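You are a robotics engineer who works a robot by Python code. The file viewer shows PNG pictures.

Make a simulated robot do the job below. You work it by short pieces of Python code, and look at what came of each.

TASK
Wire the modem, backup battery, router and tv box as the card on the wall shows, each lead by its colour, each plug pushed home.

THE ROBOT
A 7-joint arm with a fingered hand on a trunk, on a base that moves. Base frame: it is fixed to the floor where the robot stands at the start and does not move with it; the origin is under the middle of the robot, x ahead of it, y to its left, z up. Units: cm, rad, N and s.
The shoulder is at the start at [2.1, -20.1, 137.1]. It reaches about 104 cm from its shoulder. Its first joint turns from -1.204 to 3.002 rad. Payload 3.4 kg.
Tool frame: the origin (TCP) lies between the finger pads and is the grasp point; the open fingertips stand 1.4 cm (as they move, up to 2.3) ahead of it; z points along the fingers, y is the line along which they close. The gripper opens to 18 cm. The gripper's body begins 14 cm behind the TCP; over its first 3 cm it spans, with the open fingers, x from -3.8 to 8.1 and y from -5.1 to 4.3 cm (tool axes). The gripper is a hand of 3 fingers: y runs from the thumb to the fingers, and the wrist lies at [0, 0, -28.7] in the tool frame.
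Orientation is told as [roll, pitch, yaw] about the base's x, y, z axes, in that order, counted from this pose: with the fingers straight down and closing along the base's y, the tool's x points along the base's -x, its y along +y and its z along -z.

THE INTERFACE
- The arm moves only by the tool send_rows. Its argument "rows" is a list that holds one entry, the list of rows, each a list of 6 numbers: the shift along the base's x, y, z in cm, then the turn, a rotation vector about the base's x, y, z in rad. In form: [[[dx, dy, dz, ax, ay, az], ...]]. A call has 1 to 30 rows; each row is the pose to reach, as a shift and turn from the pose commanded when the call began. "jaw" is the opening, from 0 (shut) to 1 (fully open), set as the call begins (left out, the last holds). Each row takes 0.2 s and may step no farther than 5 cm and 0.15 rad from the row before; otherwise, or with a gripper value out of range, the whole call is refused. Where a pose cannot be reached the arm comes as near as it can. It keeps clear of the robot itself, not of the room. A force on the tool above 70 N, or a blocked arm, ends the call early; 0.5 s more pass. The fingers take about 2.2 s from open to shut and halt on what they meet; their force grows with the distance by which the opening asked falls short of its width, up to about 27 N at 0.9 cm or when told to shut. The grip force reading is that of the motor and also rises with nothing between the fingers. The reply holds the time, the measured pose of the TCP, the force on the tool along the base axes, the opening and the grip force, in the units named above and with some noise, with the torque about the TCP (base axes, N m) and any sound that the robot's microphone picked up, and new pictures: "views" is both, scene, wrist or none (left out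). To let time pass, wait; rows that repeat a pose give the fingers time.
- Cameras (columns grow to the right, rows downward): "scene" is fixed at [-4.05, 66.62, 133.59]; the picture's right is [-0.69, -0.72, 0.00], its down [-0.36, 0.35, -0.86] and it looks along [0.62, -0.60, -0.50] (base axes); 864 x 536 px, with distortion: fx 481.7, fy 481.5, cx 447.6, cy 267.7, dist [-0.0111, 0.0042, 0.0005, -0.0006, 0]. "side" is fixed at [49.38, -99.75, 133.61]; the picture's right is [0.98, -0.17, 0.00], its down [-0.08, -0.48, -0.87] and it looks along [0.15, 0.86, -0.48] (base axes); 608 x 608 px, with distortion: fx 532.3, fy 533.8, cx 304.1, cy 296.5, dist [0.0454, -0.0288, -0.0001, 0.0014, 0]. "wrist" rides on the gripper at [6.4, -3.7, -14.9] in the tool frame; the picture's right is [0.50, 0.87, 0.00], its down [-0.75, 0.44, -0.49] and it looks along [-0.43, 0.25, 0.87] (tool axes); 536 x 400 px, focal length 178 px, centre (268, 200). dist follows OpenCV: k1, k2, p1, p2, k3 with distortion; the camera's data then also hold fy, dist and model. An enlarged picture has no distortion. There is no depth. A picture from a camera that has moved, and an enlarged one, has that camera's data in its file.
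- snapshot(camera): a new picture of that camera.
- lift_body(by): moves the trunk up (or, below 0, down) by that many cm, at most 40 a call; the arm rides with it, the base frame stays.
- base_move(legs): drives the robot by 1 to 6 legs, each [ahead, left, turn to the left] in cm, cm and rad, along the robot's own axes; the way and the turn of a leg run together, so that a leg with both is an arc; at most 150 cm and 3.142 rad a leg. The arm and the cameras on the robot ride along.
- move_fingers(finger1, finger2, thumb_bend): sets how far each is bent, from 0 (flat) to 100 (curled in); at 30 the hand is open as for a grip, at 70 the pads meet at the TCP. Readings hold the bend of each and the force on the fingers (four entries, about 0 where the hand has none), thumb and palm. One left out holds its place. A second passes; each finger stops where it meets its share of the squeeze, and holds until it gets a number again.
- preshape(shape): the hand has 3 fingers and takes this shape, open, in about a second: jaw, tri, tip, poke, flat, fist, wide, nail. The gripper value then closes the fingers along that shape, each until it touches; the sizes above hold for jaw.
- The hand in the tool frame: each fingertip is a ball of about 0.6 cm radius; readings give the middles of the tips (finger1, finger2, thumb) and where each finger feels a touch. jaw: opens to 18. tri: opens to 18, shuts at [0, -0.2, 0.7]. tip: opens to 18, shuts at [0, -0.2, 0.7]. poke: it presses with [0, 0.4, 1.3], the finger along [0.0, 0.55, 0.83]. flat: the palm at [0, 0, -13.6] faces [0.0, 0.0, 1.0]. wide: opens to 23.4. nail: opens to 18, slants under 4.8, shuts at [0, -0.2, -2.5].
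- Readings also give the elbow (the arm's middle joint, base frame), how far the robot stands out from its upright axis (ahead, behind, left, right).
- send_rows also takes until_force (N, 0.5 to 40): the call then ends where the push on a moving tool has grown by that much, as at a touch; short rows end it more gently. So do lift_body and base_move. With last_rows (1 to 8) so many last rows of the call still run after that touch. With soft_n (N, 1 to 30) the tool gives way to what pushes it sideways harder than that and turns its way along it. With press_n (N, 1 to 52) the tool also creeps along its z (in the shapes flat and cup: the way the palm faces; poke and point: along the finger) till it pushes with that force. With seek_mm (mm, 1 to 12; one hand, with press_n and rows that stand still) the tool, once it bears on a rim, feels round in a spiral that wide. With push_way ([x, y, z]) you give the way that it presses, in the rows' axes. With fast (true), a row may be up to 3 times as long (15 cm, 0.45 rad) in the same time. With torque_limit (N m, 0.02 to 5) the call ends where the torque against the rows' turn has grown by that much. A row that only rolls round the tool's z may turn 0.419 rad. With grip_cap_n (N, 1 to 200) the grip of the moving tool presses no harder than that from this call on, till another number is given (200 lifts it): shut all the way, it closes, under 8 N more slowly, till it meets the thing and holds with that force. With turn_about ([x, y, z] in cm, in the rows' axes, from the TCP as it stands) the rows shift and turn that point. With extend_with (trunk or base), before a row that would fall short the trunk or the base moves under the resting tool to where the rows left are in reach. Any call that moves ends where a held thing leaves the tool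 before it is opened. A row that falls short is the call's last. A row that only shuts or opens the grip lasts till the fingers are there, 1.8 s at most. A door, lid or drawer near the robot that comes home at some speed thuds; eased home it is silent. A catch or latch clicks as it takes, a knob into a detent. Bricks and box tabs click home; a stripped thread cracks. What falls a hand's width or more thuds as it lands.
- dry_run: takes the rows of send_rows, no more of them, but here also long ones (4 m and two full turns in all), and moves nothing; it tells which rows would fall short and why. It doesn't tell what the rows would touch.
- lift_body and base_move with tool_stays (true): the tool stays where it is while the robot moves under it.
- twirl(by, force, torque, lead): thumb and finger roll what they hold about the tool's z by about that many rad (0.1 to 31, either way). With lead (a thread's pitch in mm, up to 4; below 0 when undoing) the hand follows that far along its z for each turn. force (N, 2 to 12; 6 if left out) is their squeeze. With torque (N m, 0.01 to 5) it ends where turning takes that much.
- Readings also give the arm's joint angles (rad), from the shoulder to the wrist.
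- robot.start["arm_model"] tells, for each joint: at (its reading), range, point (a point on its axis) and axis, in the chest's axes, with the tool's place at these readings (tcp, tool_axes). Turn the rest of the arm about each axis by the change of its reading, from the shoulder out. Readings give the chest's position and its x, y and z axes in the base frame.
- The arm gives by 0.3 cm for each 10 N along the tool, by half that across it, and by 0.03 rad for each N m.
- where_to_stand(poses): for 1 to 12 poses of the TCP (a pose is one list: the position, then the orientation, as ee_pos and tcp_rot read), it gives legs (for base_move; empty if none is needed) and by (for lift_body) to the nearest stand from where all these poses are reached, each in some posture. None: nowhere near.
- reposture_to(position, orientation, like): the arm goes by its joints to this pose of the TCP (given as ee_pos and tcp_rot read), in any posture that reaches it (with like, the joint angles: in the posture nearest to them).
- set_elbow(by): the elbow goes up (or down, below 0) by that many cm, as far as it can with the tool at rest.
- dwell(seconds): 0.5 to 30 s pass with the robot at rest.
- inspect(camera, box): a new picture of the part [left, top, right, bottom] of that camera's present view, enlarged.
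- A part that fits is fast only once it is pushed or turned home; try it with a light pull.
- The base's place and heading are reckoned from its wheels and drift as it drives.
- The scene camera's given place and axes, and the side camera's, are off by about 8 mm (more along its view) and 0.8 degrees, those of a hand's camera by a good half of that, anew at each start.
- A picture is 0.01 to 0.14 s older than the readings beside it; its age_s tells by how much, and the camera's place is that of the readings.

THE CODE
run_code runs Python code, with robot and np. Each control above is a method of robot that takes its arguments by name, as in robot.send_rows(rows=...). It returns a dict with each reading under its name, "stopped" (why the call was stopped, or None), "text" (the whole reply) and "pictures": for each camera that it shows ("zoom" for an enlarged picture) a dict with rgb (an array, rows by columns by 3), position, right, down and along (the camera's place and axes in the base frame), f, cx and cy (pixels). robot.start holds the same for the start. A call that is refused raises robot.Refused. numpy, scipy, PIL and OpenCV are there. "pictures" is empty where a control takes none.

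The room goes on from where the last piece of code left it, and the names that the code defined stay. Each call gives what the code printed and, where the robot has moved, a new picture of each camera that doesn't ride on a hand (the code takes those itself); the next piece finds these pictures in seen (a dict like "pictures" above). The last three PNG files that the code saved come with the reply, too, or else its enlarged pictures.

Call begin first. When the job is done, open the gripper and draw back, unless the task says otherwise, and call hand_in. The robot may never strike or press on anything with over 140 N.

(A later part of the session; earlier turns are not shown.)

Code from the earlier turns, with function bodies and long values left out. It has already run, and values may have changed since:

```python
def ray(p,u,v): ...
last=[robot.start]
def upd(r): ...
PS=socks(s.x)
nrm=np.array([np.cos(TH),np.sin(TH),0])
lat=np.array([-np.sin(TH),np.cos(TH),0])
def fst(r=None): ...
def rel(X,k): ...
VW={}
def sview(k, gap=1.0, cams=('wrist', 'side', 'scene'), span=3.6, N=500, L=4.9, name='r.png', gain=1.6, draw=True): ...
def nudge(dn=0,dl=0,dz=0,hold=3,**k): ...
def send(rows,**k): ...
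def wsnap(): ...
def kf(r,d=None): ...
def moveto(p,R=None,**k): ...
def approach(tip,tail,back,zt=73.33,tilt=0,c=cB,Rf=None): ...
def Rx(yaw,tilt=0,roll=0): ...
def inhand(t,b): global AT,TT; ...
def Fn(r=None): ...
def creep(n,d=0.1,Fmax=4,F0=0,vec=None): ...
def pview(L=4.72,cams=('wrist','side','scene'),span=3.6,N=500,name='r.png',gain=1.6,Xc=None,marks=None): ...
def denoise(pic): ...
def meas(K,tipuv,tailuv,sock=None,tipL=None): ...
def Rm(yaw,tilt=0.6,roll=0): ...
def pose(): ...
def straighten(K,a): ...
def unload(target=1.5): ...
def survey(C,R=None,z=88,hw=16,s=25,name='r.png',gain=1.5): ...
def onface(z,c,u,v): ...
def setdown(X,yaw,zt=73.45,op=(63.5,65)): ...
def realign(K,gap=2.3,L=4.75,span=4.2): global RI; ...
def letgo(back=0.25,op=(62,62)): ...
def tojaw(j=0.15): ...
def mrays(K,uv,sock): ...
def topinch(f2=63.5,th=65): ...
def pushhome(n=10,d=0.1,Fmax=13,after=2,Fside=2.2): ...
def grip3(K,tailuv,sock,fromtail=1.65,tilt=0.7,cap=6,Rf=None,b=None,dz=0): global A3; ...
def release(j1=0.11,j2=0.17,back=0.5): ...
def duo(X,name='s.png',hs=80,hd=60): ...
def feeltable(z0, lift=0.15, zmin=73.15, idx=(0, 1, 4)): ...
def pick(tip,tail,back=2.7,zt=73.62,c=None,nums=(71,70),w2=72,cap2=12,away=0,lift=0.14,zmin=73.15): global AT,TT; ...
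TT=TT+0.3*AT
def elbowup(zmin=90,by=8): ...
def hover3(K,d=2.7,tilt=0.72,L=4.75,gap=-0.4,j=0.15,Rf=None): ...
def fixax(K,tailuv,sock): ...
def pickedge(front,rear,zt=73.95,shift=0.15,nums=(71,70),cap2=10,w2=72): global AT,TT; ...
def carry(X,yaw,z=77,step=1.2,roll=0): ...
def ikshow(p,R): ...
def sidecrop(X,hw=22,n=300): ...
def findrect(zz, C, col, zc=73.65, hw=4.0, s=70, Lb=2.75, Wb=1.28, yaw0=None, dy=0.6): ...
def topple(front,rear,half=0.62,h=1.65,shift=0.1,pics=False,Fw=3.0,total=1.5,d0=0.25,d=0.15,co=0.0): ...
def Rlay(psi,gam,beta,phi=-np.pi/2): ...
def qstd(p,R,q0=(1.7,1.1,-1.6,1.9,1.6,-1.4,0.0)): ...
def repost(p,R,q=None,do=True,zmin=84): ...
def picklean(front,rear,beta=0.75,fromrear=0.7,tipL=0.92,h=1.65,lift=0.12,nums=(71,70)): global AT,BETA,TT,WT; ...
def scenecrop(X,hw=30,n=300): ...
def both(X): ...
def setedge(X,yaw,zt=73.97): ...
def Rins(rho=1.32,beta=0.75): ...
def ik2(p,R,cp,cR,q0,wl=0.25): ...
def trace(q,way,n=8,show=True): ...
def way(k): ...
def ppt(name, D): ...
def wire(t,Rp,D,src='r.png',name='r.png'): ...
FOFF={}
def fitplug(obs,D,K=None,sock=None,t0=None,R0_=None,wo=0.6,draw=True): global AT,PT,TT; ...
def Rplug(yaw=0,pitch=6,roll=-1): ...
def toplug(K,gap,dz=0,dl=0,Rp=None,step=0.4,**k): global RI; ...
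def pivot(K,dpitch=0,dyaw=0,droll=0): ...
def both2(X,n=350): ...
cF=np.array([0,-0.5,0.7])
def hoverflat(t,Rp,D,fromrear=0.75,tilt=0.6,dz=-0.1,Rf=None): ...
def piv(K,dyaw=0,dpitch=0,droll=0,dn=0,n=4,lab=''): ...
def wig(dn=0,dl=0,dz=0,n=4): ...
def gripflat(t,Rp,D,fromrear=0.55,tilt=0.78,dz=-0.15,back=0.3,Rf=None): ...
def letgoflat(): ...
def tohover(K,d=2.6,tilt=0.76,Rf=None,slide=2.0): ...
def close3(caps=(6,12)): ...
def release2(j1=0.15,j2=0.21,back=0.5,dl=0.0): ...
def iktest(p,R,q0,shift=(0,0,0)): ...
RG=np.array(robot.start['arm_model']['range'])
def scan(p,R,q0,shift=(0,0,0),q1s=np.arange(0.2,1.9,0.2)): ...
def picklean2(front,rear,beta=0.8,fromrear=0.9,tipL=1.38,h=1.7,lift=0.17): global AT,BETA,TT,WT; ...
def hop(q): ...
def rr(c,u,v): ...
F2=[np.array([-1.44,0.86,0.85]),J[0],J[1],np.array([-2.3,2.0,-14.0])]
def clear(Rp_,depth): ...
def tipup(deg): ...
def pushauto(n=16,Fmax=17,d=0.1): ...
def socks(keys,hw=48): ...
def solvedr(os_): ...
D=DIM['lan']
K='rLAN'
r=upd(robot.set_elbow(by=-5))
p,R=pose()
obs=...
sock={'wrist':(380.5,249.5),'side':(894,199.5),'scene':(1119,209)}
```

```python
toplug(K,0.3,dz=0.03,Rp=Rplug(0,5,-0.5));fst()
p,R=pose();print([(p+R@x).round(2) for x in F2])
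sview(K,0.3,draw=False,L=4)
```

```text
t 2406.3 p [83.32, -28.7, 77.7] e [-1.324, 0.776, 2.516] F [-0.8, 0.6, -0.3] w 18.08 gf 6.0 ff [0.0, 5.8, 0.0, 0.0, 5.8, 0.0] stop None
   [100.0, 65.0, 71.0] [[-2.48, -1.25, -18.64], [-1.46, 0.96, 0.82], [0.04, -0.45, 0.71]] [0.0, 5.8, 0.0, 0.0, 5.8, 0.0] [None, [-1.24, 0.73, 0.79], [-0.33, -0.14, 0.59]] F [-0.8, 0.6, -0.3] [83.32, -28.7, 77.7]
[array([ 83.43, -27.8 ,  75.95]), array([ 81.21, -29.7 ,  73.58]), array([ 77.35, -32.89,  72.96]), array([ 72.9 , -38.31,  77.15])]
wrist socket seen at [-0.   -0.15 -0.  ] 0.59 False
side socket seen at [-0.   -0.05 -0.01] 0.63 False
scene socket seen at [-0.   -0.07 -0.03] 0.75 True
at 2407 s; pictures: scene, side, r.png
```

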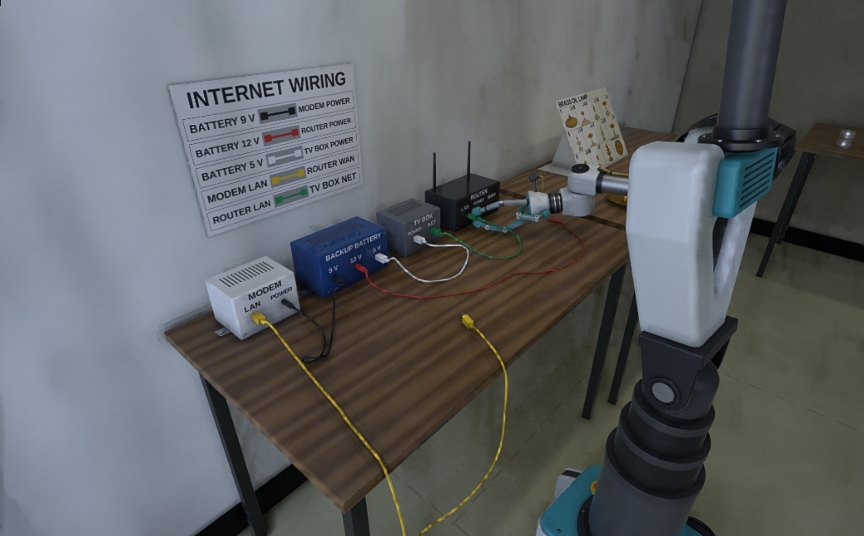

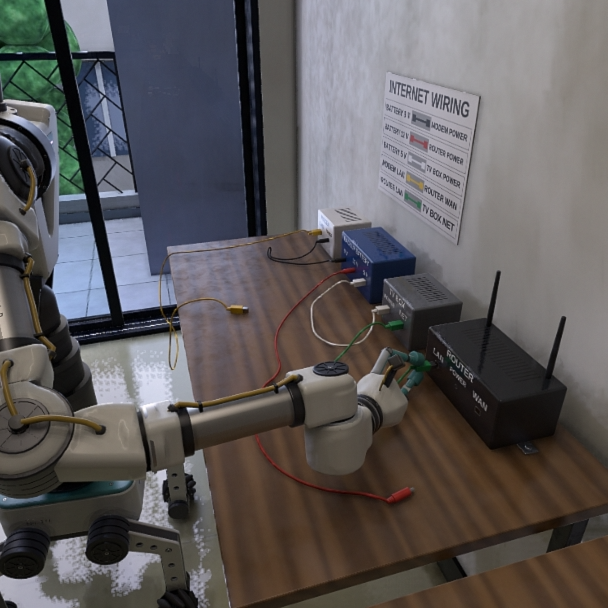

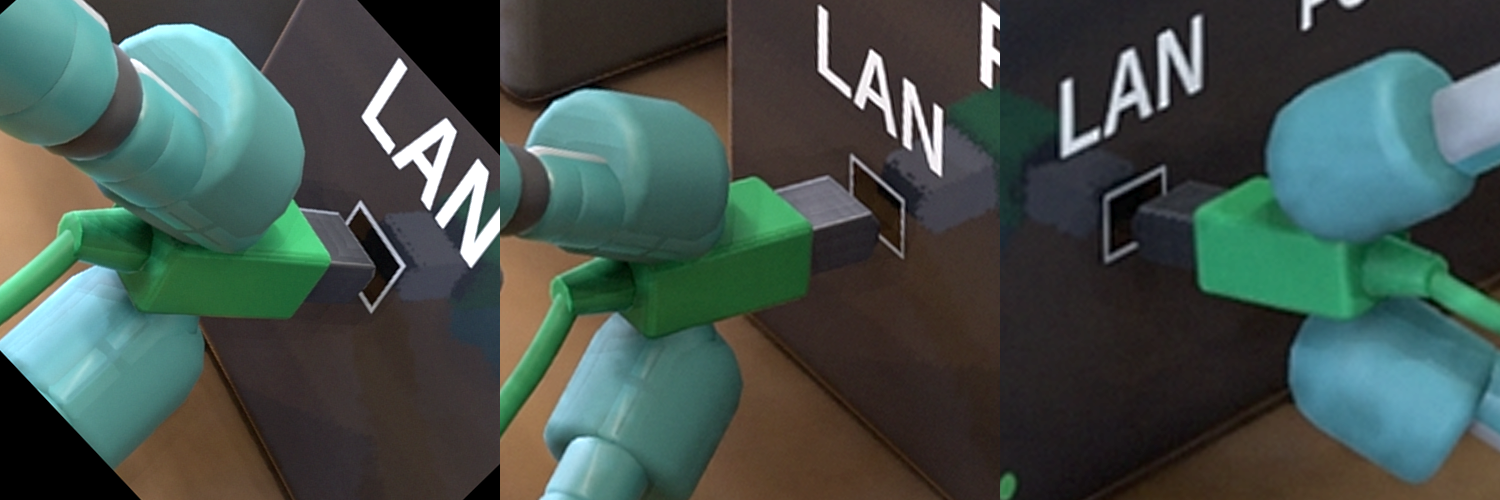

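```python
obs={'wrist':{'frt':(330,260),'frb':(292,318),'rrb':(134,311),'flt':(294,200)},'side':{'frt':(811,228),'frb':(805,295),'flt':(757,176),'rrb':(652,338),'rrt':(655,270)},'scene':{'flt':(1195,211),'flb':(1200,291),'rlb':(1349,319),'rlt':(1345,242)}}
sock={'wrist':(366.5,256.5),'side':(877,206.5),'scene':(1135,215)}
t,Rp=fitplug(obs,D,K,sock=sock)
```

```text
tip [-0.31 -0.08  0.03] yaw,pitch(down+),roll(left up+) [-0.46  5.45 -0.63] rms 3.8 offs [ 0. -0.  0.  0.  0.  0.]
in hand TT [0.67 1.29 3.48] a [0.47 0.41 0.78] n [ 0.74 -0.66 -0.09]
at 2407 s; pictures: w.png
```

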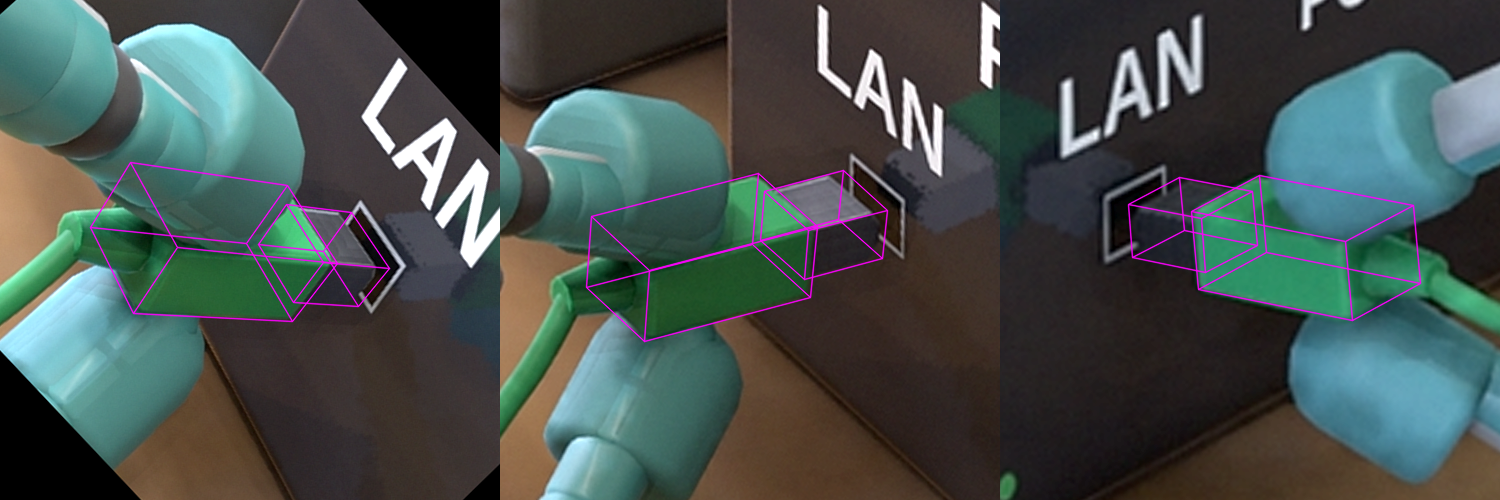

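```python
nudge(0,0.06,0);creep(12,0.1,Fmax=3.4)
p,R=pose();print(rel(p+R@TT,K),[(p+R@x).round(2) for x in F2])
sview(K,-0.5,draw=False,L=4)
```

```text
t 2407.7 p [83.19, -28.62, 77.72] e [-1.324, 0.776, 2.518] F [-0.2, 0.2, 0.1] w 18.08 gf 6.4 ff [0.0, 5.8, 0.0, 0.1, 5.7, 0.0] stop None
0.1 F [-0.    0.09 -0.26] [[-1.46, 0.96, 0.82], [0.04, -0.45, 0.71]] [0.1, 5.8, 5.7]  
0.2 F [ 0.24 -0.04 -0.25] [[-1.46, 0.96, 0.82], [0.04, -0.45, 0.71]] [0.0, 5.8, 5.7]  
0.3 F [-0.27 -0.   -0.13] [[-1.46, 0.96, 0.82], [0.04, -0.45, 0.71]] [0.1, 5.8, 5.7]  
0.4 F [ 0.32  0.07 -0.35] [[-1.46, 0.96, 0.82], [0.04, -0.45, 0.71]] [0.0, 5.8, 5.6]  
0.5 F [0.02 0.15 0.16] [[-1.46, 0.96, 0.82], [0.04, -0.45, 0.71]] [0.1, 5.7, 5.7]  
0.6 F [-0.51 -0.17  0.14] [[-1.46, 0.96, 0.82], [0.03, -0.38, 0.63]] [0.0, 5.8, 5.8]  
0.7 F [-1.23 -0.22  0.62] [[-1.59, 1.06, 0.79], [0.03, -0.38, 0.63]] [0.0, 5.9, 6.0]  
0.8 F [-1.95 -0.73 -0.18] [[-1.58, 0.93, 0.8], [0.03, -0.38, 0.63]] [0.0, 5.9, 5.7]  
0.9 F [-3.17 -0.09  0.6 ] [[-1.58, 0.93, 0.8], [-0.05, -0.52, 0.66]] [0.0, 5.7, 5.9]  
1.0 F [-3.87 -0.92  0.59] [[-1.58, 0.93, 0.8], [-0.05, -0.52, 0.66]] [0.0, 5.8, 6.0]  
[ 0.66 -0.03 -0.01] [array([ 84.39, -27.64,  75.92]), array([ 82.17, -29.53,  73.55]), array([ 78.3 , -32.72,  72.94]), array([ 73.86, -38.14,  77.13])]
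wrist socket seen at [ 0.   -0.11  0.04] 0.38 False
side socket seen at [-0.   -0.03 -0.02] 0.46 False
scene socket seen at [-0.   -0.06 -0.03] 0.44 False
at 2416 s; pictures: scene, side, r.png
```

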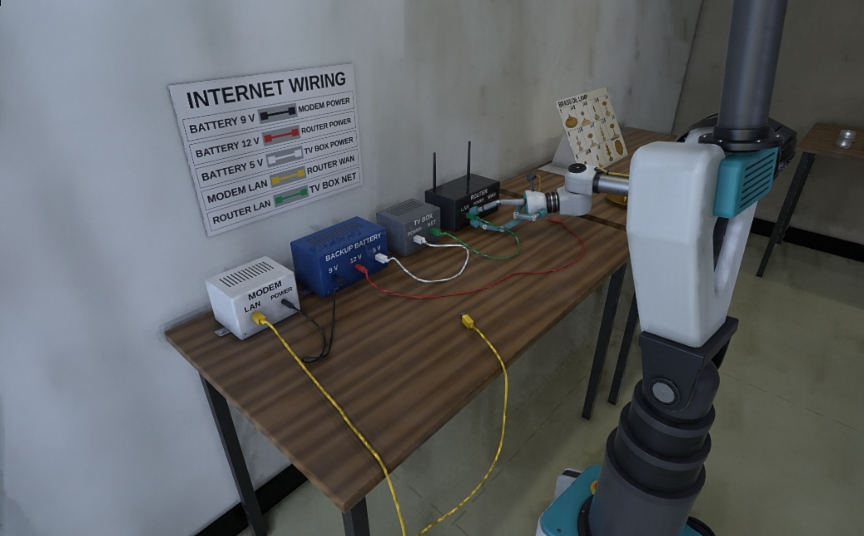

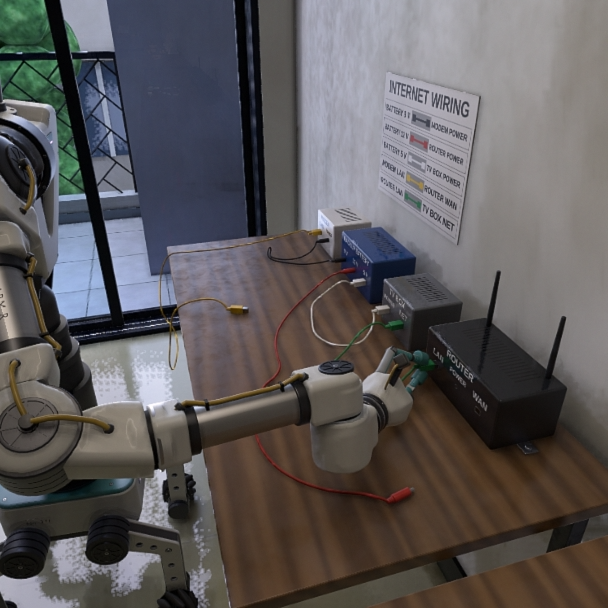

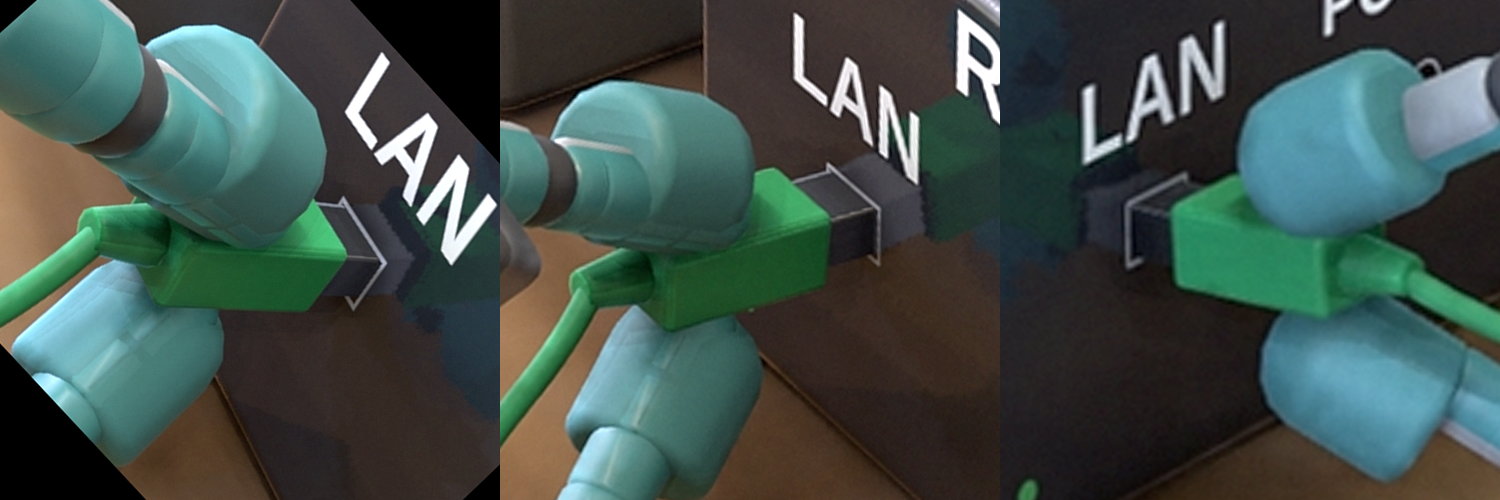

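```python
obs={'wrist':{'frt':(346,254),'frb':(307,311),'rrb':(151,305),'flt':(313,197)},'side':{'frt':(830,221),'frb':(825,286),'flt':(775,168),'rrb':(672,331),'rrt':(675,264)},'scene':{'flt':(1172,207),'flb':(1177,286),'rlb':(1328,317),'rlt':(1324,240)}}
sock={'wrist':(348,253.5),'side':(854,213.5),'scene':(1157,220.5)}
t,Rp=fitplug(obs,D,K,sock=sock,draw=False)
wig(0,0,-0.1);wig(0,-0.05,-0.08)
creep(4,0.08,Fmax=5)
p,R=pose();print(rel(p+R@TT,K),[(p+R@x).round(2) for x in F2])
```

```text
tip [ 0.44 -0.    0.01] yaw,pitch(down+),roll(left up+) [-0.02  4.82 -0.21] rms 4.3 offs [ 0. -1.  0.  0.  0.  0.]
in hand TT [0.55 1.18 3.32] a [0.47 0.4  0.79] n [ 0.74 -0.66 -0.11]
(0, 0, -0.1) [-3.55 -0.14  0.88] [0.1, 5.7, 6.1]  
(0, -0.05, -0.08) [-3.31 -0.32  0.79] [0.1, 5.7, 6.5]  
0.08 F [-4.23 -0.33  0.78] [[-1.58, 0.93, 0.8], [-0.05, -0.52, 0.66]] [0.0, 5.6, 6.8]  
0.16 F [-2.83 -0.42  1.4 ] [[-1.58, 0.93, 0.8], [0.01, -0.36, 0.61]] [0.0, 5.8, 6.4]  
0.24 F [-3.99 -0.6   0.81] [[-1.58, 0.93, 0.8], [0.01, -0.36, 0.61]] [0.0, 5.7, 6.6]  
0.32 F [-5.18 -0.91  1.16] [[-1.58, 0.93, 0.8], [0.01, -0.36, 0.61]] [0.0, 5.8, 6.5]  
[ 0.72 -0.07 -0.16] [array([ 84.68, -27.69,  75.74]), array([ 82.48, -29.6 ,  73.37]), array([ 78.62, -32.79,  72.74]), array([ 74.17, -38.21,  76.92])]
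at 2420 s; pictures: scene, side
```

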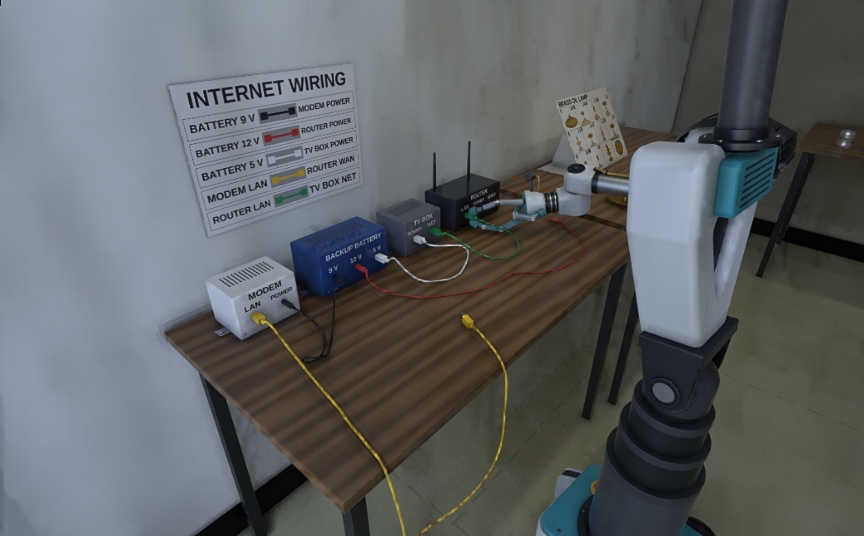

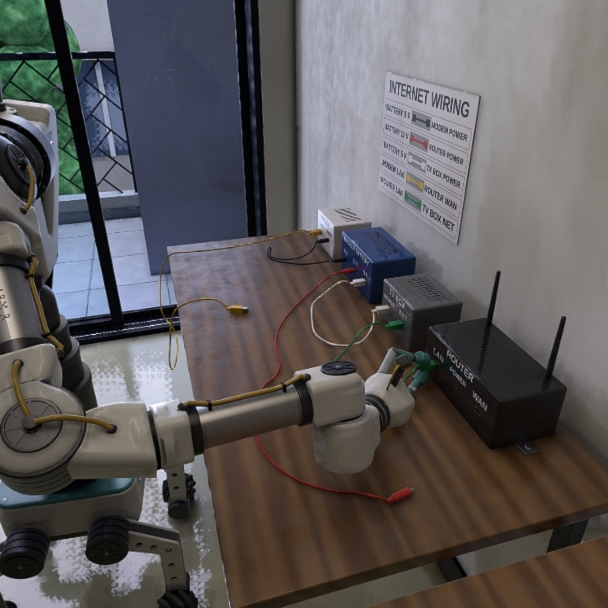

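```python
print(last[0].get('touch'))
piv(K,0,-1.2,-1.8)
creep(3,0.08,Fmax=5)
p,R=pose();print(rel(p+R@TT,K),[(p+R@x).round(2) for x in F2]);fst()
sview(K,-0.7,draw=False,L=4)
```

```text
[None, [-1.29, 0.73, 0.77], [-0.34, -0.21, 0.75]]
 (0, -1.2, -1.8, 0) [-4.44 -0.81  0.89]  
0.08 F [-4.39 -0.41  0.98] [[-1.58, 0.93, 0.8], [0.01, -0.36, 0.61]] [0.1, 5.8, 6.3]  
0.16 F [-5.25 -0.58  0.58] [[-1.58, 0.93, 0.8], [0.01, -0.36, 0.61]] [0.1, 5.7, 6.3]  
[ 0.88 -0.08 -0.16] [array([ 84.85, -27.69,  75.71]), array([ 82.68, -29.64,  73.34]), array([ 78.82, -32.83,  72.71]), array([ 74.29, -38.15,  76.94])]
   [100.0, 64.0, 71.0] [[-2.48, -1.25, -18.64], [-1.58, 0.93, 0.8], [0.01, -0.36, 0.61]] [0.1, 5.7, 0.1, 0.0, 6.3, 0.0] [None, [-1.34, 0.73, 0.83], [-0.36, -0.19, 0.7]] F [-5.5, -0.8, 0.7] [84.47, -28.61, 77.46]
wrist socket seen at [ 0.  -0.3  0.1] 0.31 False
side socket seen at [-0.   -0.03 -0.02] 0.34 False
scene socket seen at [ 0.   -0.06 -0.04] 0.36 False
at 2423 s; pictures: scene, side, r.png
```

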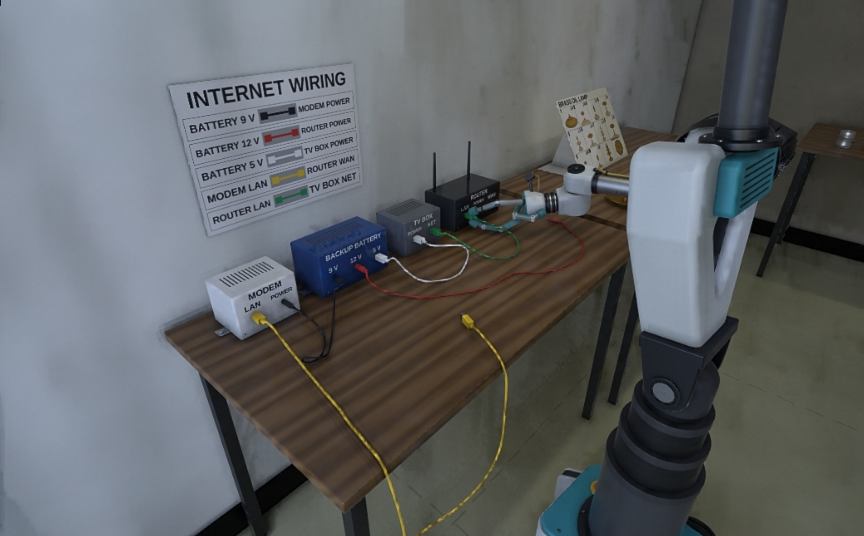

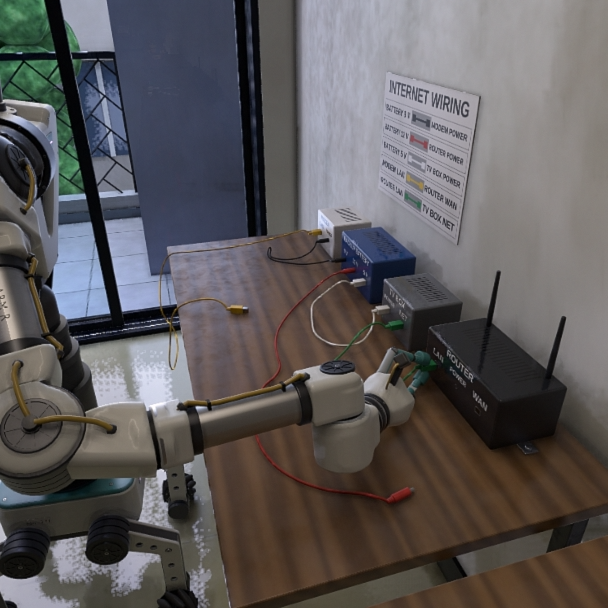

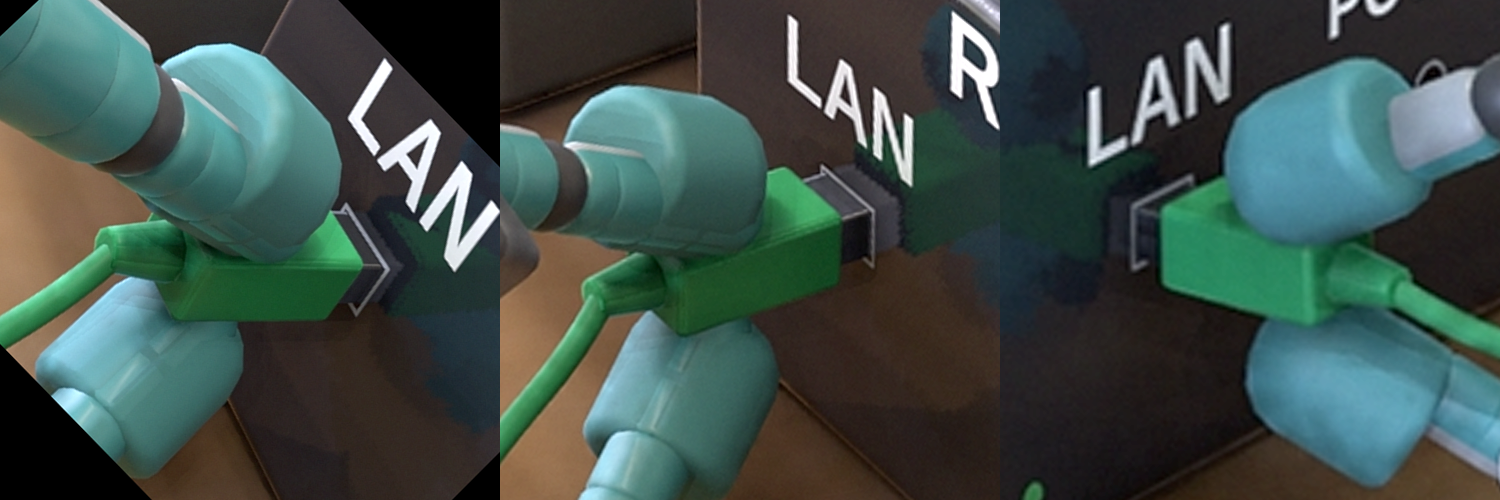

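```python
obs={'wrist':{'frt':(363,263),'frb':(326,319),'rrb':(170,319)},'side':{'frt':(841,220),'frb':(837,285),'flt':(786,167),'rrb':(683,335),'rrt':(684,270)},'scene':{'flt':(1161,207),'flb':(1164,288),'rlb':(1315,325),'rlt':(1312,249)}}
sock={'wrist':(350.5,259),'side':(848,216),'scene':(1163,222.5)}
t,Rp=fitplug(obs,D,K,sock=sock,draw=False)
letgoflat()
sview(K,-0.7,draw=False,L=4)
```

```text
tip [0.76 0.04 0.01] yaw,pitch(down+),roll(left up+) [ 0.33  2.44 -0.37] rms 1.9 offs [ 0. -1.  0.  0.  0.  0.]
in hand TT [0.55 0.95 3.27] a [0.48 0.38 0.79] n [ 0.74 -0.66 -0.14]
backed 0.4 [ 0.46 -0.13 -0.14] None
[100.0, 64.0, 69.0] [[-2.48, -1.25, -18.64], [-1.7, 1.01, 0.8], [-0.03, -0.85, 0.69]] [0.0, 1.2, 0.0, 0.1, 0.1, 0.0] 18.12 0.4 None
[100.0, 63.0, 68.0] [[-2.48, -1.25, -18.64], [-1.94, 1.07, 0.73], [0.04, -1.31, 0.86]] [0.1, 0.0, 0.0, 0.1, 0.0, 0.0] 18.13 0.0 None
[100.0, 63.0, 67.0] [[-2.48, -1.25, -18.64], [-1.94, 1.07, 0.73], [0.07, -1.47, 0.78]] [0.0, 0.0, 0.1, 0.0, 0.0, 0.0] 18.14 0.1 None
t 2432.4 p [84.48, -30.17, 77.53] e [-1.315, 0.805, 2.523] F [0.6, -0.8, 0.1] w 18.14 gf 0.1 ff [0.0, 0.0, 0.0, 0.1, 0.0, 0.1] stop None
   [100.0, 63.0, 67.0] [[-2.48, -1.25, -18.64], [-1.94, 1.07, 0.73], [0.07, -1.47, 0.78]] [0.0, 0.0, 0.0, 0.1, 0.0, 0.1] None F [0.6, -0.8, 0.1] [84.48, -30.17, 77.53]
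t 2434.2 p [84.62, -32.73, 78.36] e [-1.315, 0.805, 2.523] F [0.1, 0.3, 0.2] w 18.14 gf 0.0 ff [0.1, 0.0, 0.0, 0.0, 0.1, 0.0] stop None
   [100.0, 63.0, 67.0] [[-2.48, -1.25, -18.64], [-1.94, 1.07, 0.73], [0.07, -1.47, 0.78]] [0.1, 0.0, 0.0, 0.0, 0.1, 0.0] None F [0.1, 0.3, 0.2] [84.62, -32.73, 78.36]
wrist socket seen at [-0.   0.6 -0.8] 0.09 False
side socket seen at [0.   0.18 0.52] 0.11 False
scene socket seen at [-0.   -0.06 -0.04] 0.34 False
at 2435 s; pictures: scene, side, r.png
```

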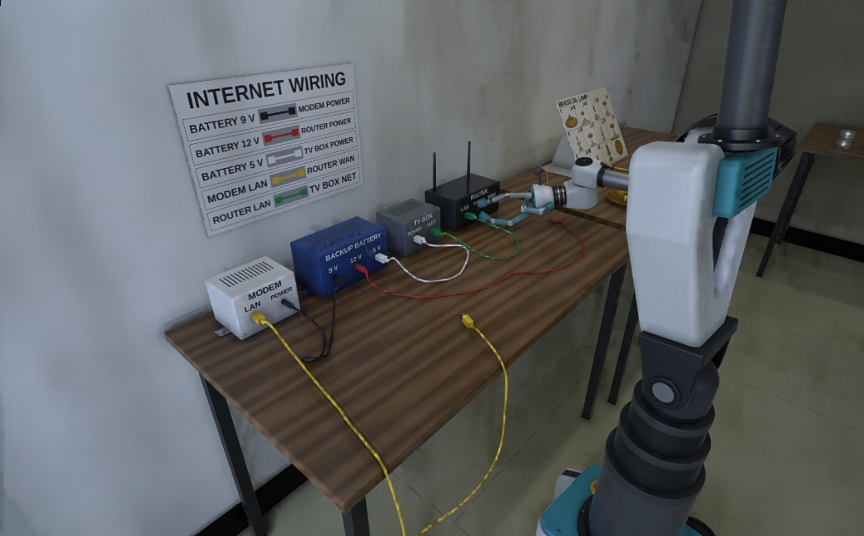

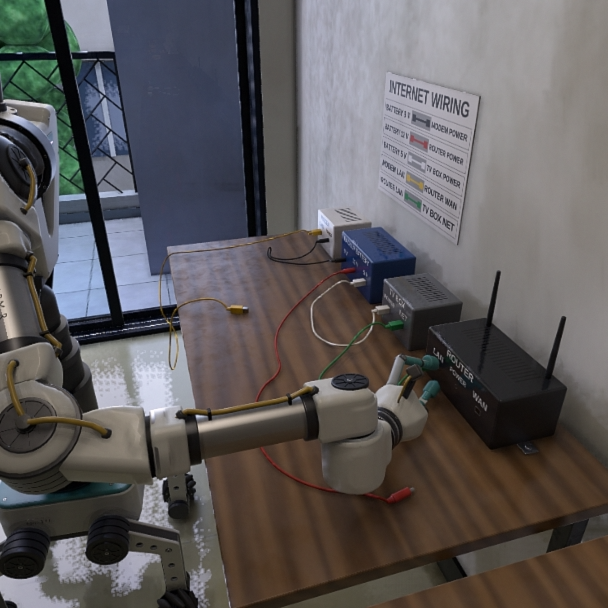

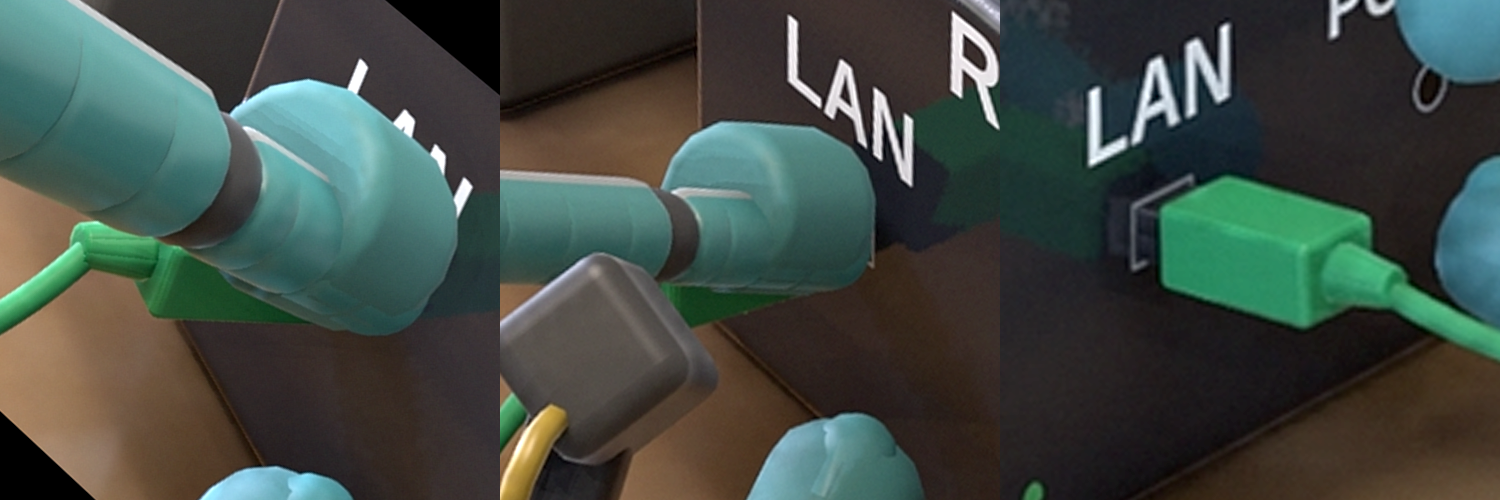

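```python
tohover(K)
sview(K,-0.7,draw=False,L=4.6)
```

```text
t 2435.8 p [84.9, -34.75, 79.34] e [-1.315, 0.805, 2.523] F [0.0, 0.9, -0.2] w 18.14 gf 0.0 ff [0.1, 0.1, 0.0, 0.0, 0.0, 0.0] stop None
t 2441.0 p [76.48, -30.45, 90.17] e [0.459, 0.688, -1.583] F [-0.6, -0.3, 0.2] w 18.14 gf 0.2 ff [0.0, 0.0, 0.1, 0.1, 0.0, 0.1] stop None
t 2446.7 p [76.56, -28.25, 89.92] e [-0.005, -0.75, 0.114] F [0.3, 0.0, 0.2] w 18.14 gf 0.0 ff [0.0, 0.0, 0.0, 0.1, 0.0, 0.1] stop None
[1.059, 1.244, -0.99, 2.342, 0.773, -1.229, -0.578] [31.43, -55.35, 104.41]
   [62.0, 62.0, 62.0] [[2.06, 1.17, 0.67], [-2.13, 1.21, 0.73], [-0.03, -2.41, 0.76]] [0.0, 0.0, 0.0, 0.1, 0.1, 0.1] None F [-0.5, 0.9, 0.6] [76.53, -28.33, 90.05]
t 2452.6 p [79.81, -27.63, 84.15] e [-0.001, -0.761, 0.11] F [0.3, 1.2, -0.6] w 3.52 gf 0.0 ff [0.0, 0.0, 0.0, 0.1, 0.0, 0.0] stop None
t 2455.3 p [82.89, -27.11, 80.51] e [0.002, -0.758, 0.109] F [0.7, 0.3, 0.2] w 3.52 gf 0.1 ff [0.0, 0.1, 0.0, 0.0, 0.1, 0.0] stop None
[0.96, 1.065, -1.068, 2.086, 0.579, -1.089, -0.607] [34.89, -52.03, 98.9]
wrist socket seen at [ 0.    0.45 -0.8 ] 0.13 False
side socket seen at [-0.   -0.04 -0.02] 0.41 False
scene socket seen at [-0.   -0.07 -0.03] 0.33 False
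at 2456 s; pictures: scene, side, r.png
```

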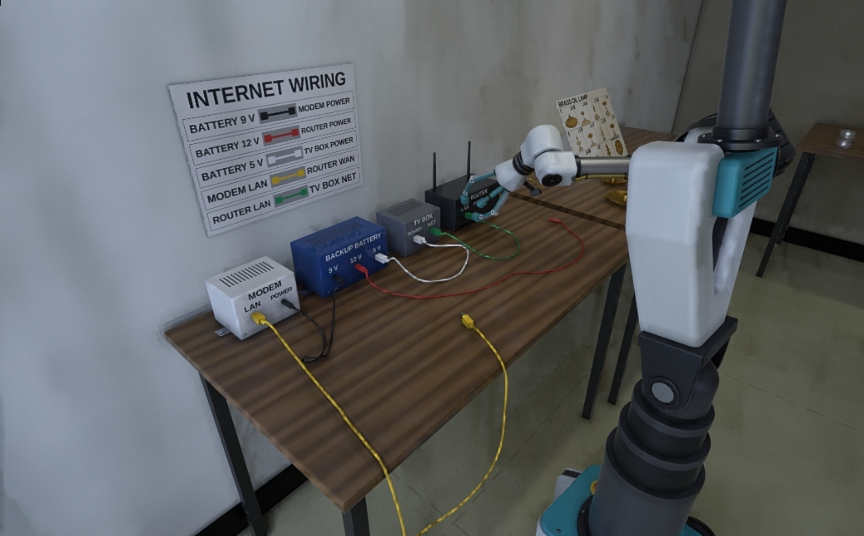

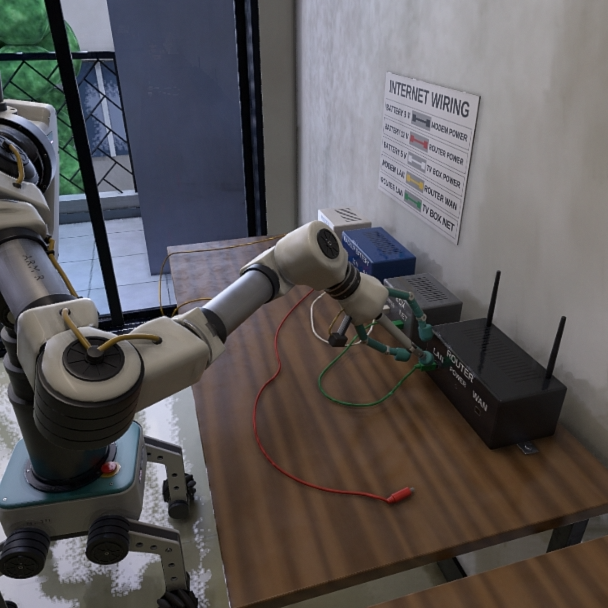

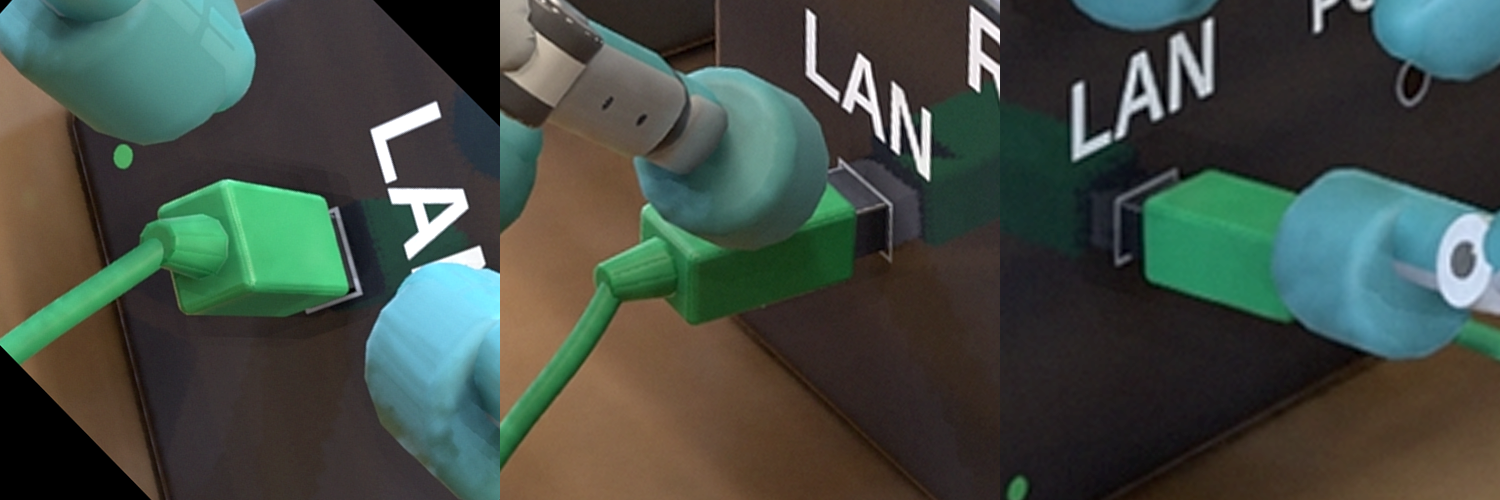

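```python
obs={'wrist':{'flt':(326,195),'frt':(350,291),'rlt':(224,180),'rrt':(250,286),'rrb':(184,314),'rlb':(158,206)},'side':{'frt':(856,210),'frb':(853,276),'rrb':(694,324),'rrt':(694,261),'rlt':(641,206)},'scene':{'flt':(1144,201),'flb':(1147,283),'frt':(1213,169)}}
sock={'wrist':(321,260),'side':(865,211),'scene':(1147,217)}
t,Rp=fitplug(obs,D,K,sock=sock,t0=PS[K]+0.8*nrm);print(FOFF)
V=VW['wrist'][0];a_,d_=ray(V,321,260);e=PS[K]-a_;off=-(e-d_*(e@d_));print('wrist offset',off@nrm,off@lat,off[2])
```

```text
tip [0.77 0.01 0.04] yaw,pitch(down+),roll(left up+) [-1.7   1.96 -0.12] rms 2.2 offs [ 0. -0.  0. -0.  0.  0.]
in hand TT [-0.74 -0.52  6.01] a [-0.7  -0.03  0.71] n [-0.71  0.   -0.7 ]
{'wrist': array([ 1.95, 10.4 ]), 'side': array([2.08, 2.45]), 'scene': array([4.38, 0.62])}
wrist offset 0.011991907571344156 -0.1629202534191702 -0.029208936392155493
at 2456 s; pictures: w.png
```

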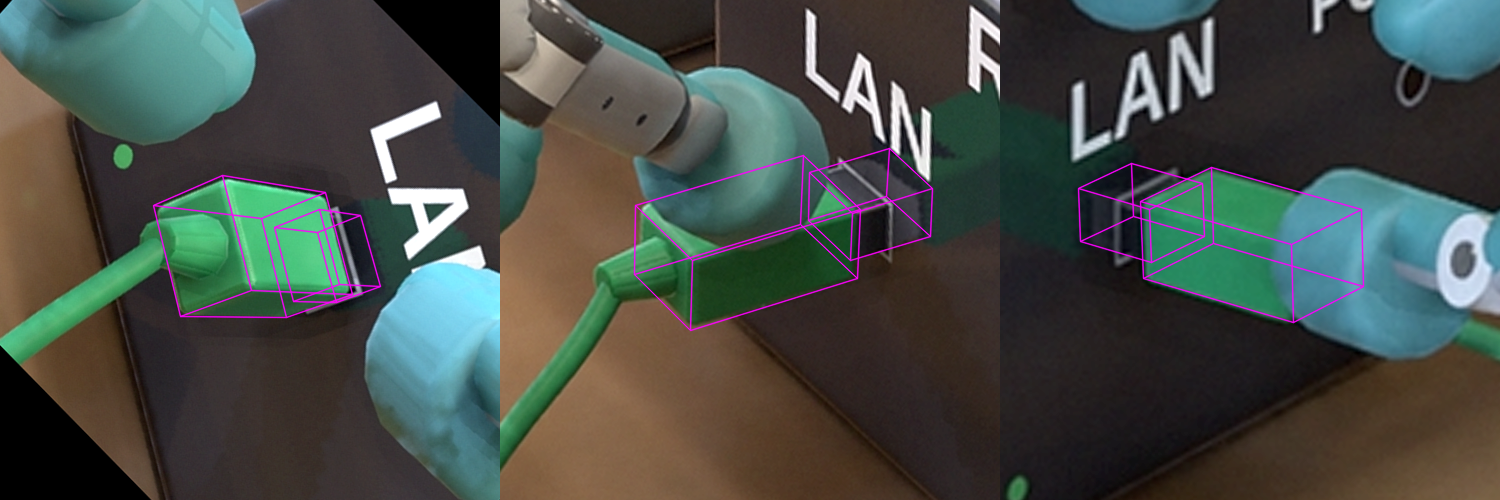

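```python
t2=t-0.12*lat
G,R=gripflat(t2,Rp,D,tilt=0.77,fromrear=0.65)
send([[0]*6]*3,jaw=0.16);fst()
moveto(G-R@cF,R,step=0.3);fst()
sview(K,-0.7,draw=False,L=4.6)
```

```text
t 2456.7 p [82.99, -27.03, 79.83] e [0.003, -0.769, 0.081] F [-0.5, 0.0, 0.0] w 3.52 gf 0.0 ff [0.0, 0.1, 0.1, 0.0, 0.1, 0.0] stop None
t 2458.6 p [83.31, -27.2, 77.28] e [0.006, -0.77, 0.069] F [-0.9, 0.2, 0.1] w 3.52 gf 0.0 ff [0.0, 0.0, 0.0, 0.1, 0.1, 0.0] stop None
   [62.0, 62.0, 62.0] [[2.06, 1.17, 0.67], [-2.13, 1.21, 0.73], [-0.03, -2.41, 0.76]] [0.0, 0.0, 0.0, 0.1, 0.1, 0.0] None F [-0.9, 0.2, 0.1] [83.31, -27.2, 77.28]
   [64.0, 64.0, 63.0] [[1.8, 1.03, 0.64], [-1.73, 0.98, 0.66], [0.04, -2.1, 0.67]] [0.0, 0.0, 0.1, 0.0, 0.0, 0.0] None F [-0.2, 0.0, -0.3] [83.3, -27.19, 77.24]
t 2460.5 p [83.75, -26.97, 77.23] e [-0.002, -0.772, 0.074] F [-0.3, -0.2, -0.5] w 2.96 gf 0.0 ff [0.0, 0.0, 0.0, 0.0, 0.1, 0.0] stop None
   [64.0, 64.0, 63.0] [[1.8, 1.03, 0.64], [-1.73, 0.98, 0.66], [0.04, -2.1, 0.67]] [0.0, 0.0, 0.0, 0.0, 0.1, 0.0] None F [-0.3, -0.2, -0.5] [83.75, -26.97, 77.23]
wrist socket seen at [-0.   -0.12  0.8 ] 0.33 False
side socket seen at [ 0.   -0.04 -0.02] 0.35 False
scene socket seen at [-0.    0.6  -0.57] 0.23 False
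at 2461 s; pictures: scene, side, r.png
```

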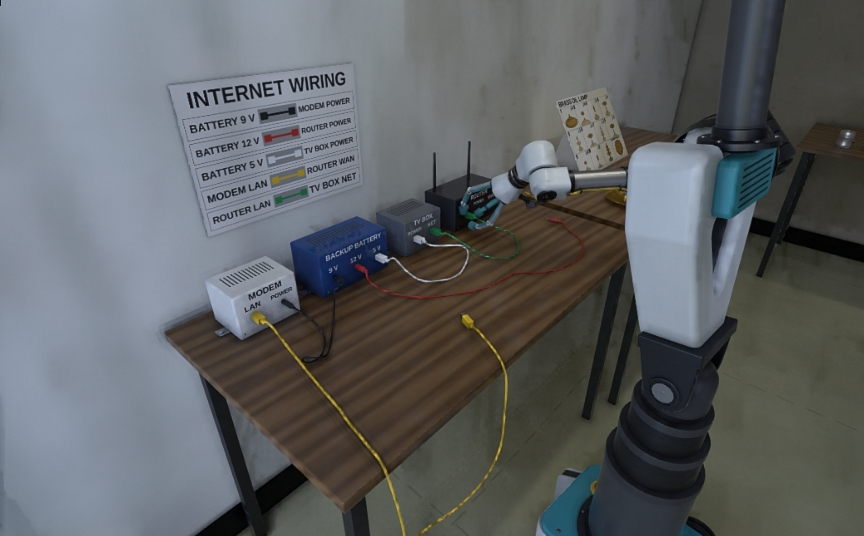

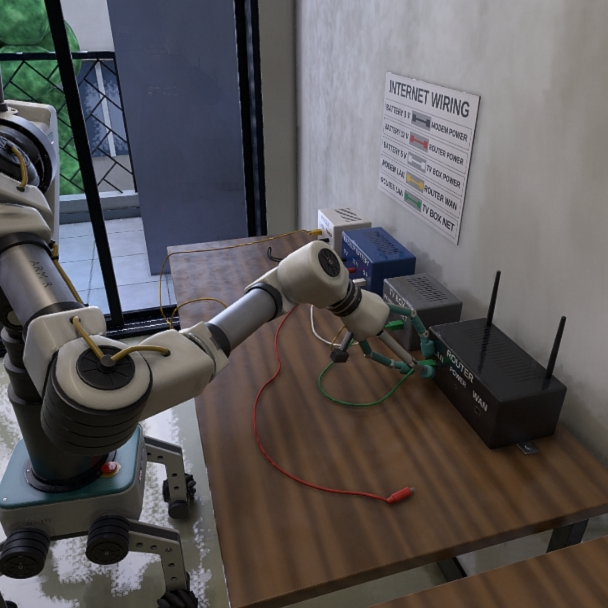

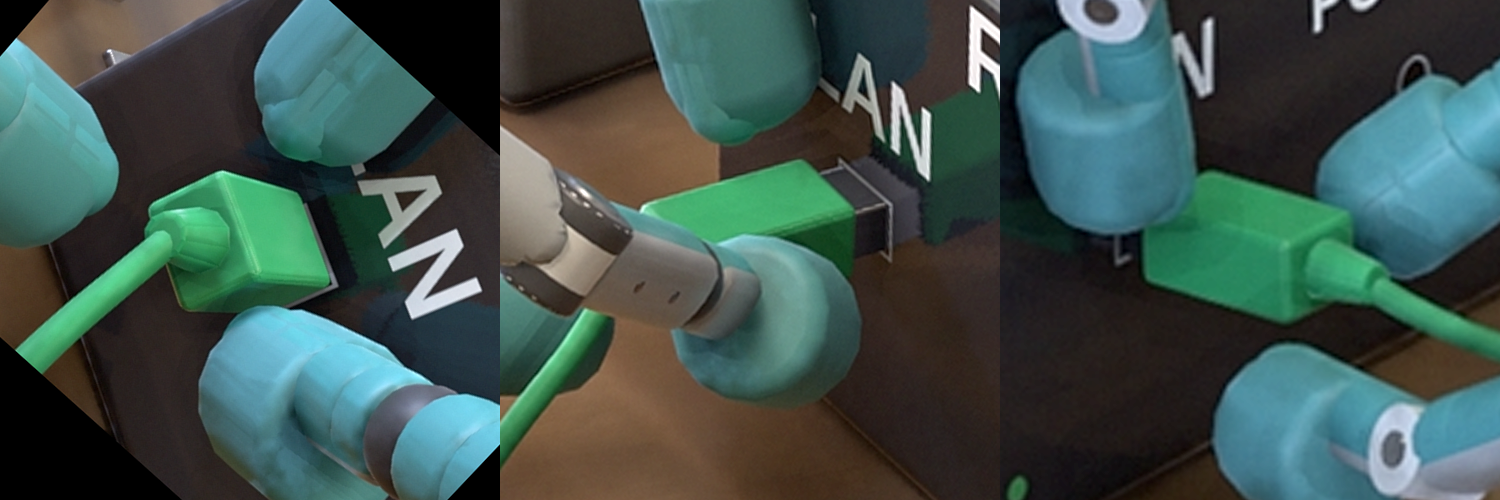

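```python
close3((6,12,16))
s=pushhome(12,Fmax=12.5,Fside=3.5)
sview(K,-1.2,draw=False,L=4.6)
```

```text
[67.0, 67.0, 65.0] [[1.09, 0.75, 0.71], [-1.13, 0.69, 0.6], [0.0, -1.77, 0.69]] [3.1, 2.4, 0.1, 0.0, 4.9, 0.1] [[0.97, 0.28, 0.79], [-0.95, 0.31, 0.85], [0.07, -1.25, 0.73]] F [0.7, 0.5, -0.3] [83.76, -26.98, 77.24]
[-0.11 -0.05 -0.19]
   [67.0, 68.0, 65.0] [[1.05, 0.69, 0.64], [-0.95, 0.7, 0.6], [0.0, -1.77, 0.69]] [6.6, 5.8, 0.1, 0.0, 10.5, 0.0] [[0.95, 0.32, 0.69], [-0.78, 0.3, 0.95], [-0.01, -1.32, 0.71]] F [-0.2, -0.6, -0.1] [83.76, -26.97, 77.23]
[0.05 0.3  0.22]
   [68.0, 68.0, 65.0] [[1.08, 0.65, 0.69], [-0.95, 0.7, 0.6], [-0.01, -1.76, 0.54]] [8.4, 8.2, 0.0, 0.0, 13.7, 0.0] [[0.89, 0.31, 0.64], [-0.89, 0.28, 1.04], [0.0, -1.34, 0.63]] F [0.1, 1.2, -0.4] [83.76, -26.96, 77.24]
[ 0.63  0.91 -0.05]
0.1 F [0.27 1.27 0.36] [[-0.92, 0.58, 0.63], [-0.01, -1.76, 0.54]] [8.7, 8.7, 14.4]  
0.2 F [-2.3   1.2   0.18] [[-0.92, 0.58, 0.63], [-0.01, -1.76, 0.54]] [10.8, 11.5, 19.3]  
0.3 F [-3.69  1.46 -0.02] [[-0.72, 0.59, 0.61], [-0.01, -1.76, 0.54]] [10.5, 12.7, 20.1]  
0.4 F [-5.58  2.42  0.83] [[-0.72, 0.59, 0.61], [-0.01, -1.76, 0.54]] [10.5, 13.3, 20.0]  
0.5 F [-7.08  2.02  0.91] [[-0.72, 0.59, 0.61], [-0.01, -1.76, 0.54]] [10.8, 12.9, 20.4]  
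0.6 F [-8.13  2.31  0.62] [[-0.77, 0.6, 0.44], [-0.01, -1.76, 0.54]] [11.3, 13.4, 20.8]  
0.7 F [-9.93  2.32  0.38] [[-0.77, 0.6, 0.44], [-0.01, -1.76, 0.54]] [11.4, 13.3, 21.0]  
0.8 F [-10.63   1.7    0.17] [[-0.77, 0.6, 0.44], [-0.01, -1.76, 0.54]] [11.4, 12.8, 21.2]  
0.9 F [-11.53   1.33   0.64] [[-0.67, 0.55, 0.42], [-0.1, -1.86, 0.65]] [11.5, 12.8, 21.3]  
1.0 F [-13.63   1.47   0.87] [[-0.67, 0.55, 0.42], [-0.1, -1.86, 0.65]] [11.3, 13.2, 21.5]  
wrist socket seen at [-0.    0.02  0.8 ] 0.35 False
side socket seen at [ 0.   -0.03 -0.02] 0.31 False
scene socket seen at [-0.   0.6 -0.8] 0.08 False
at 2475 s; pictures: scene, side, r.png
```

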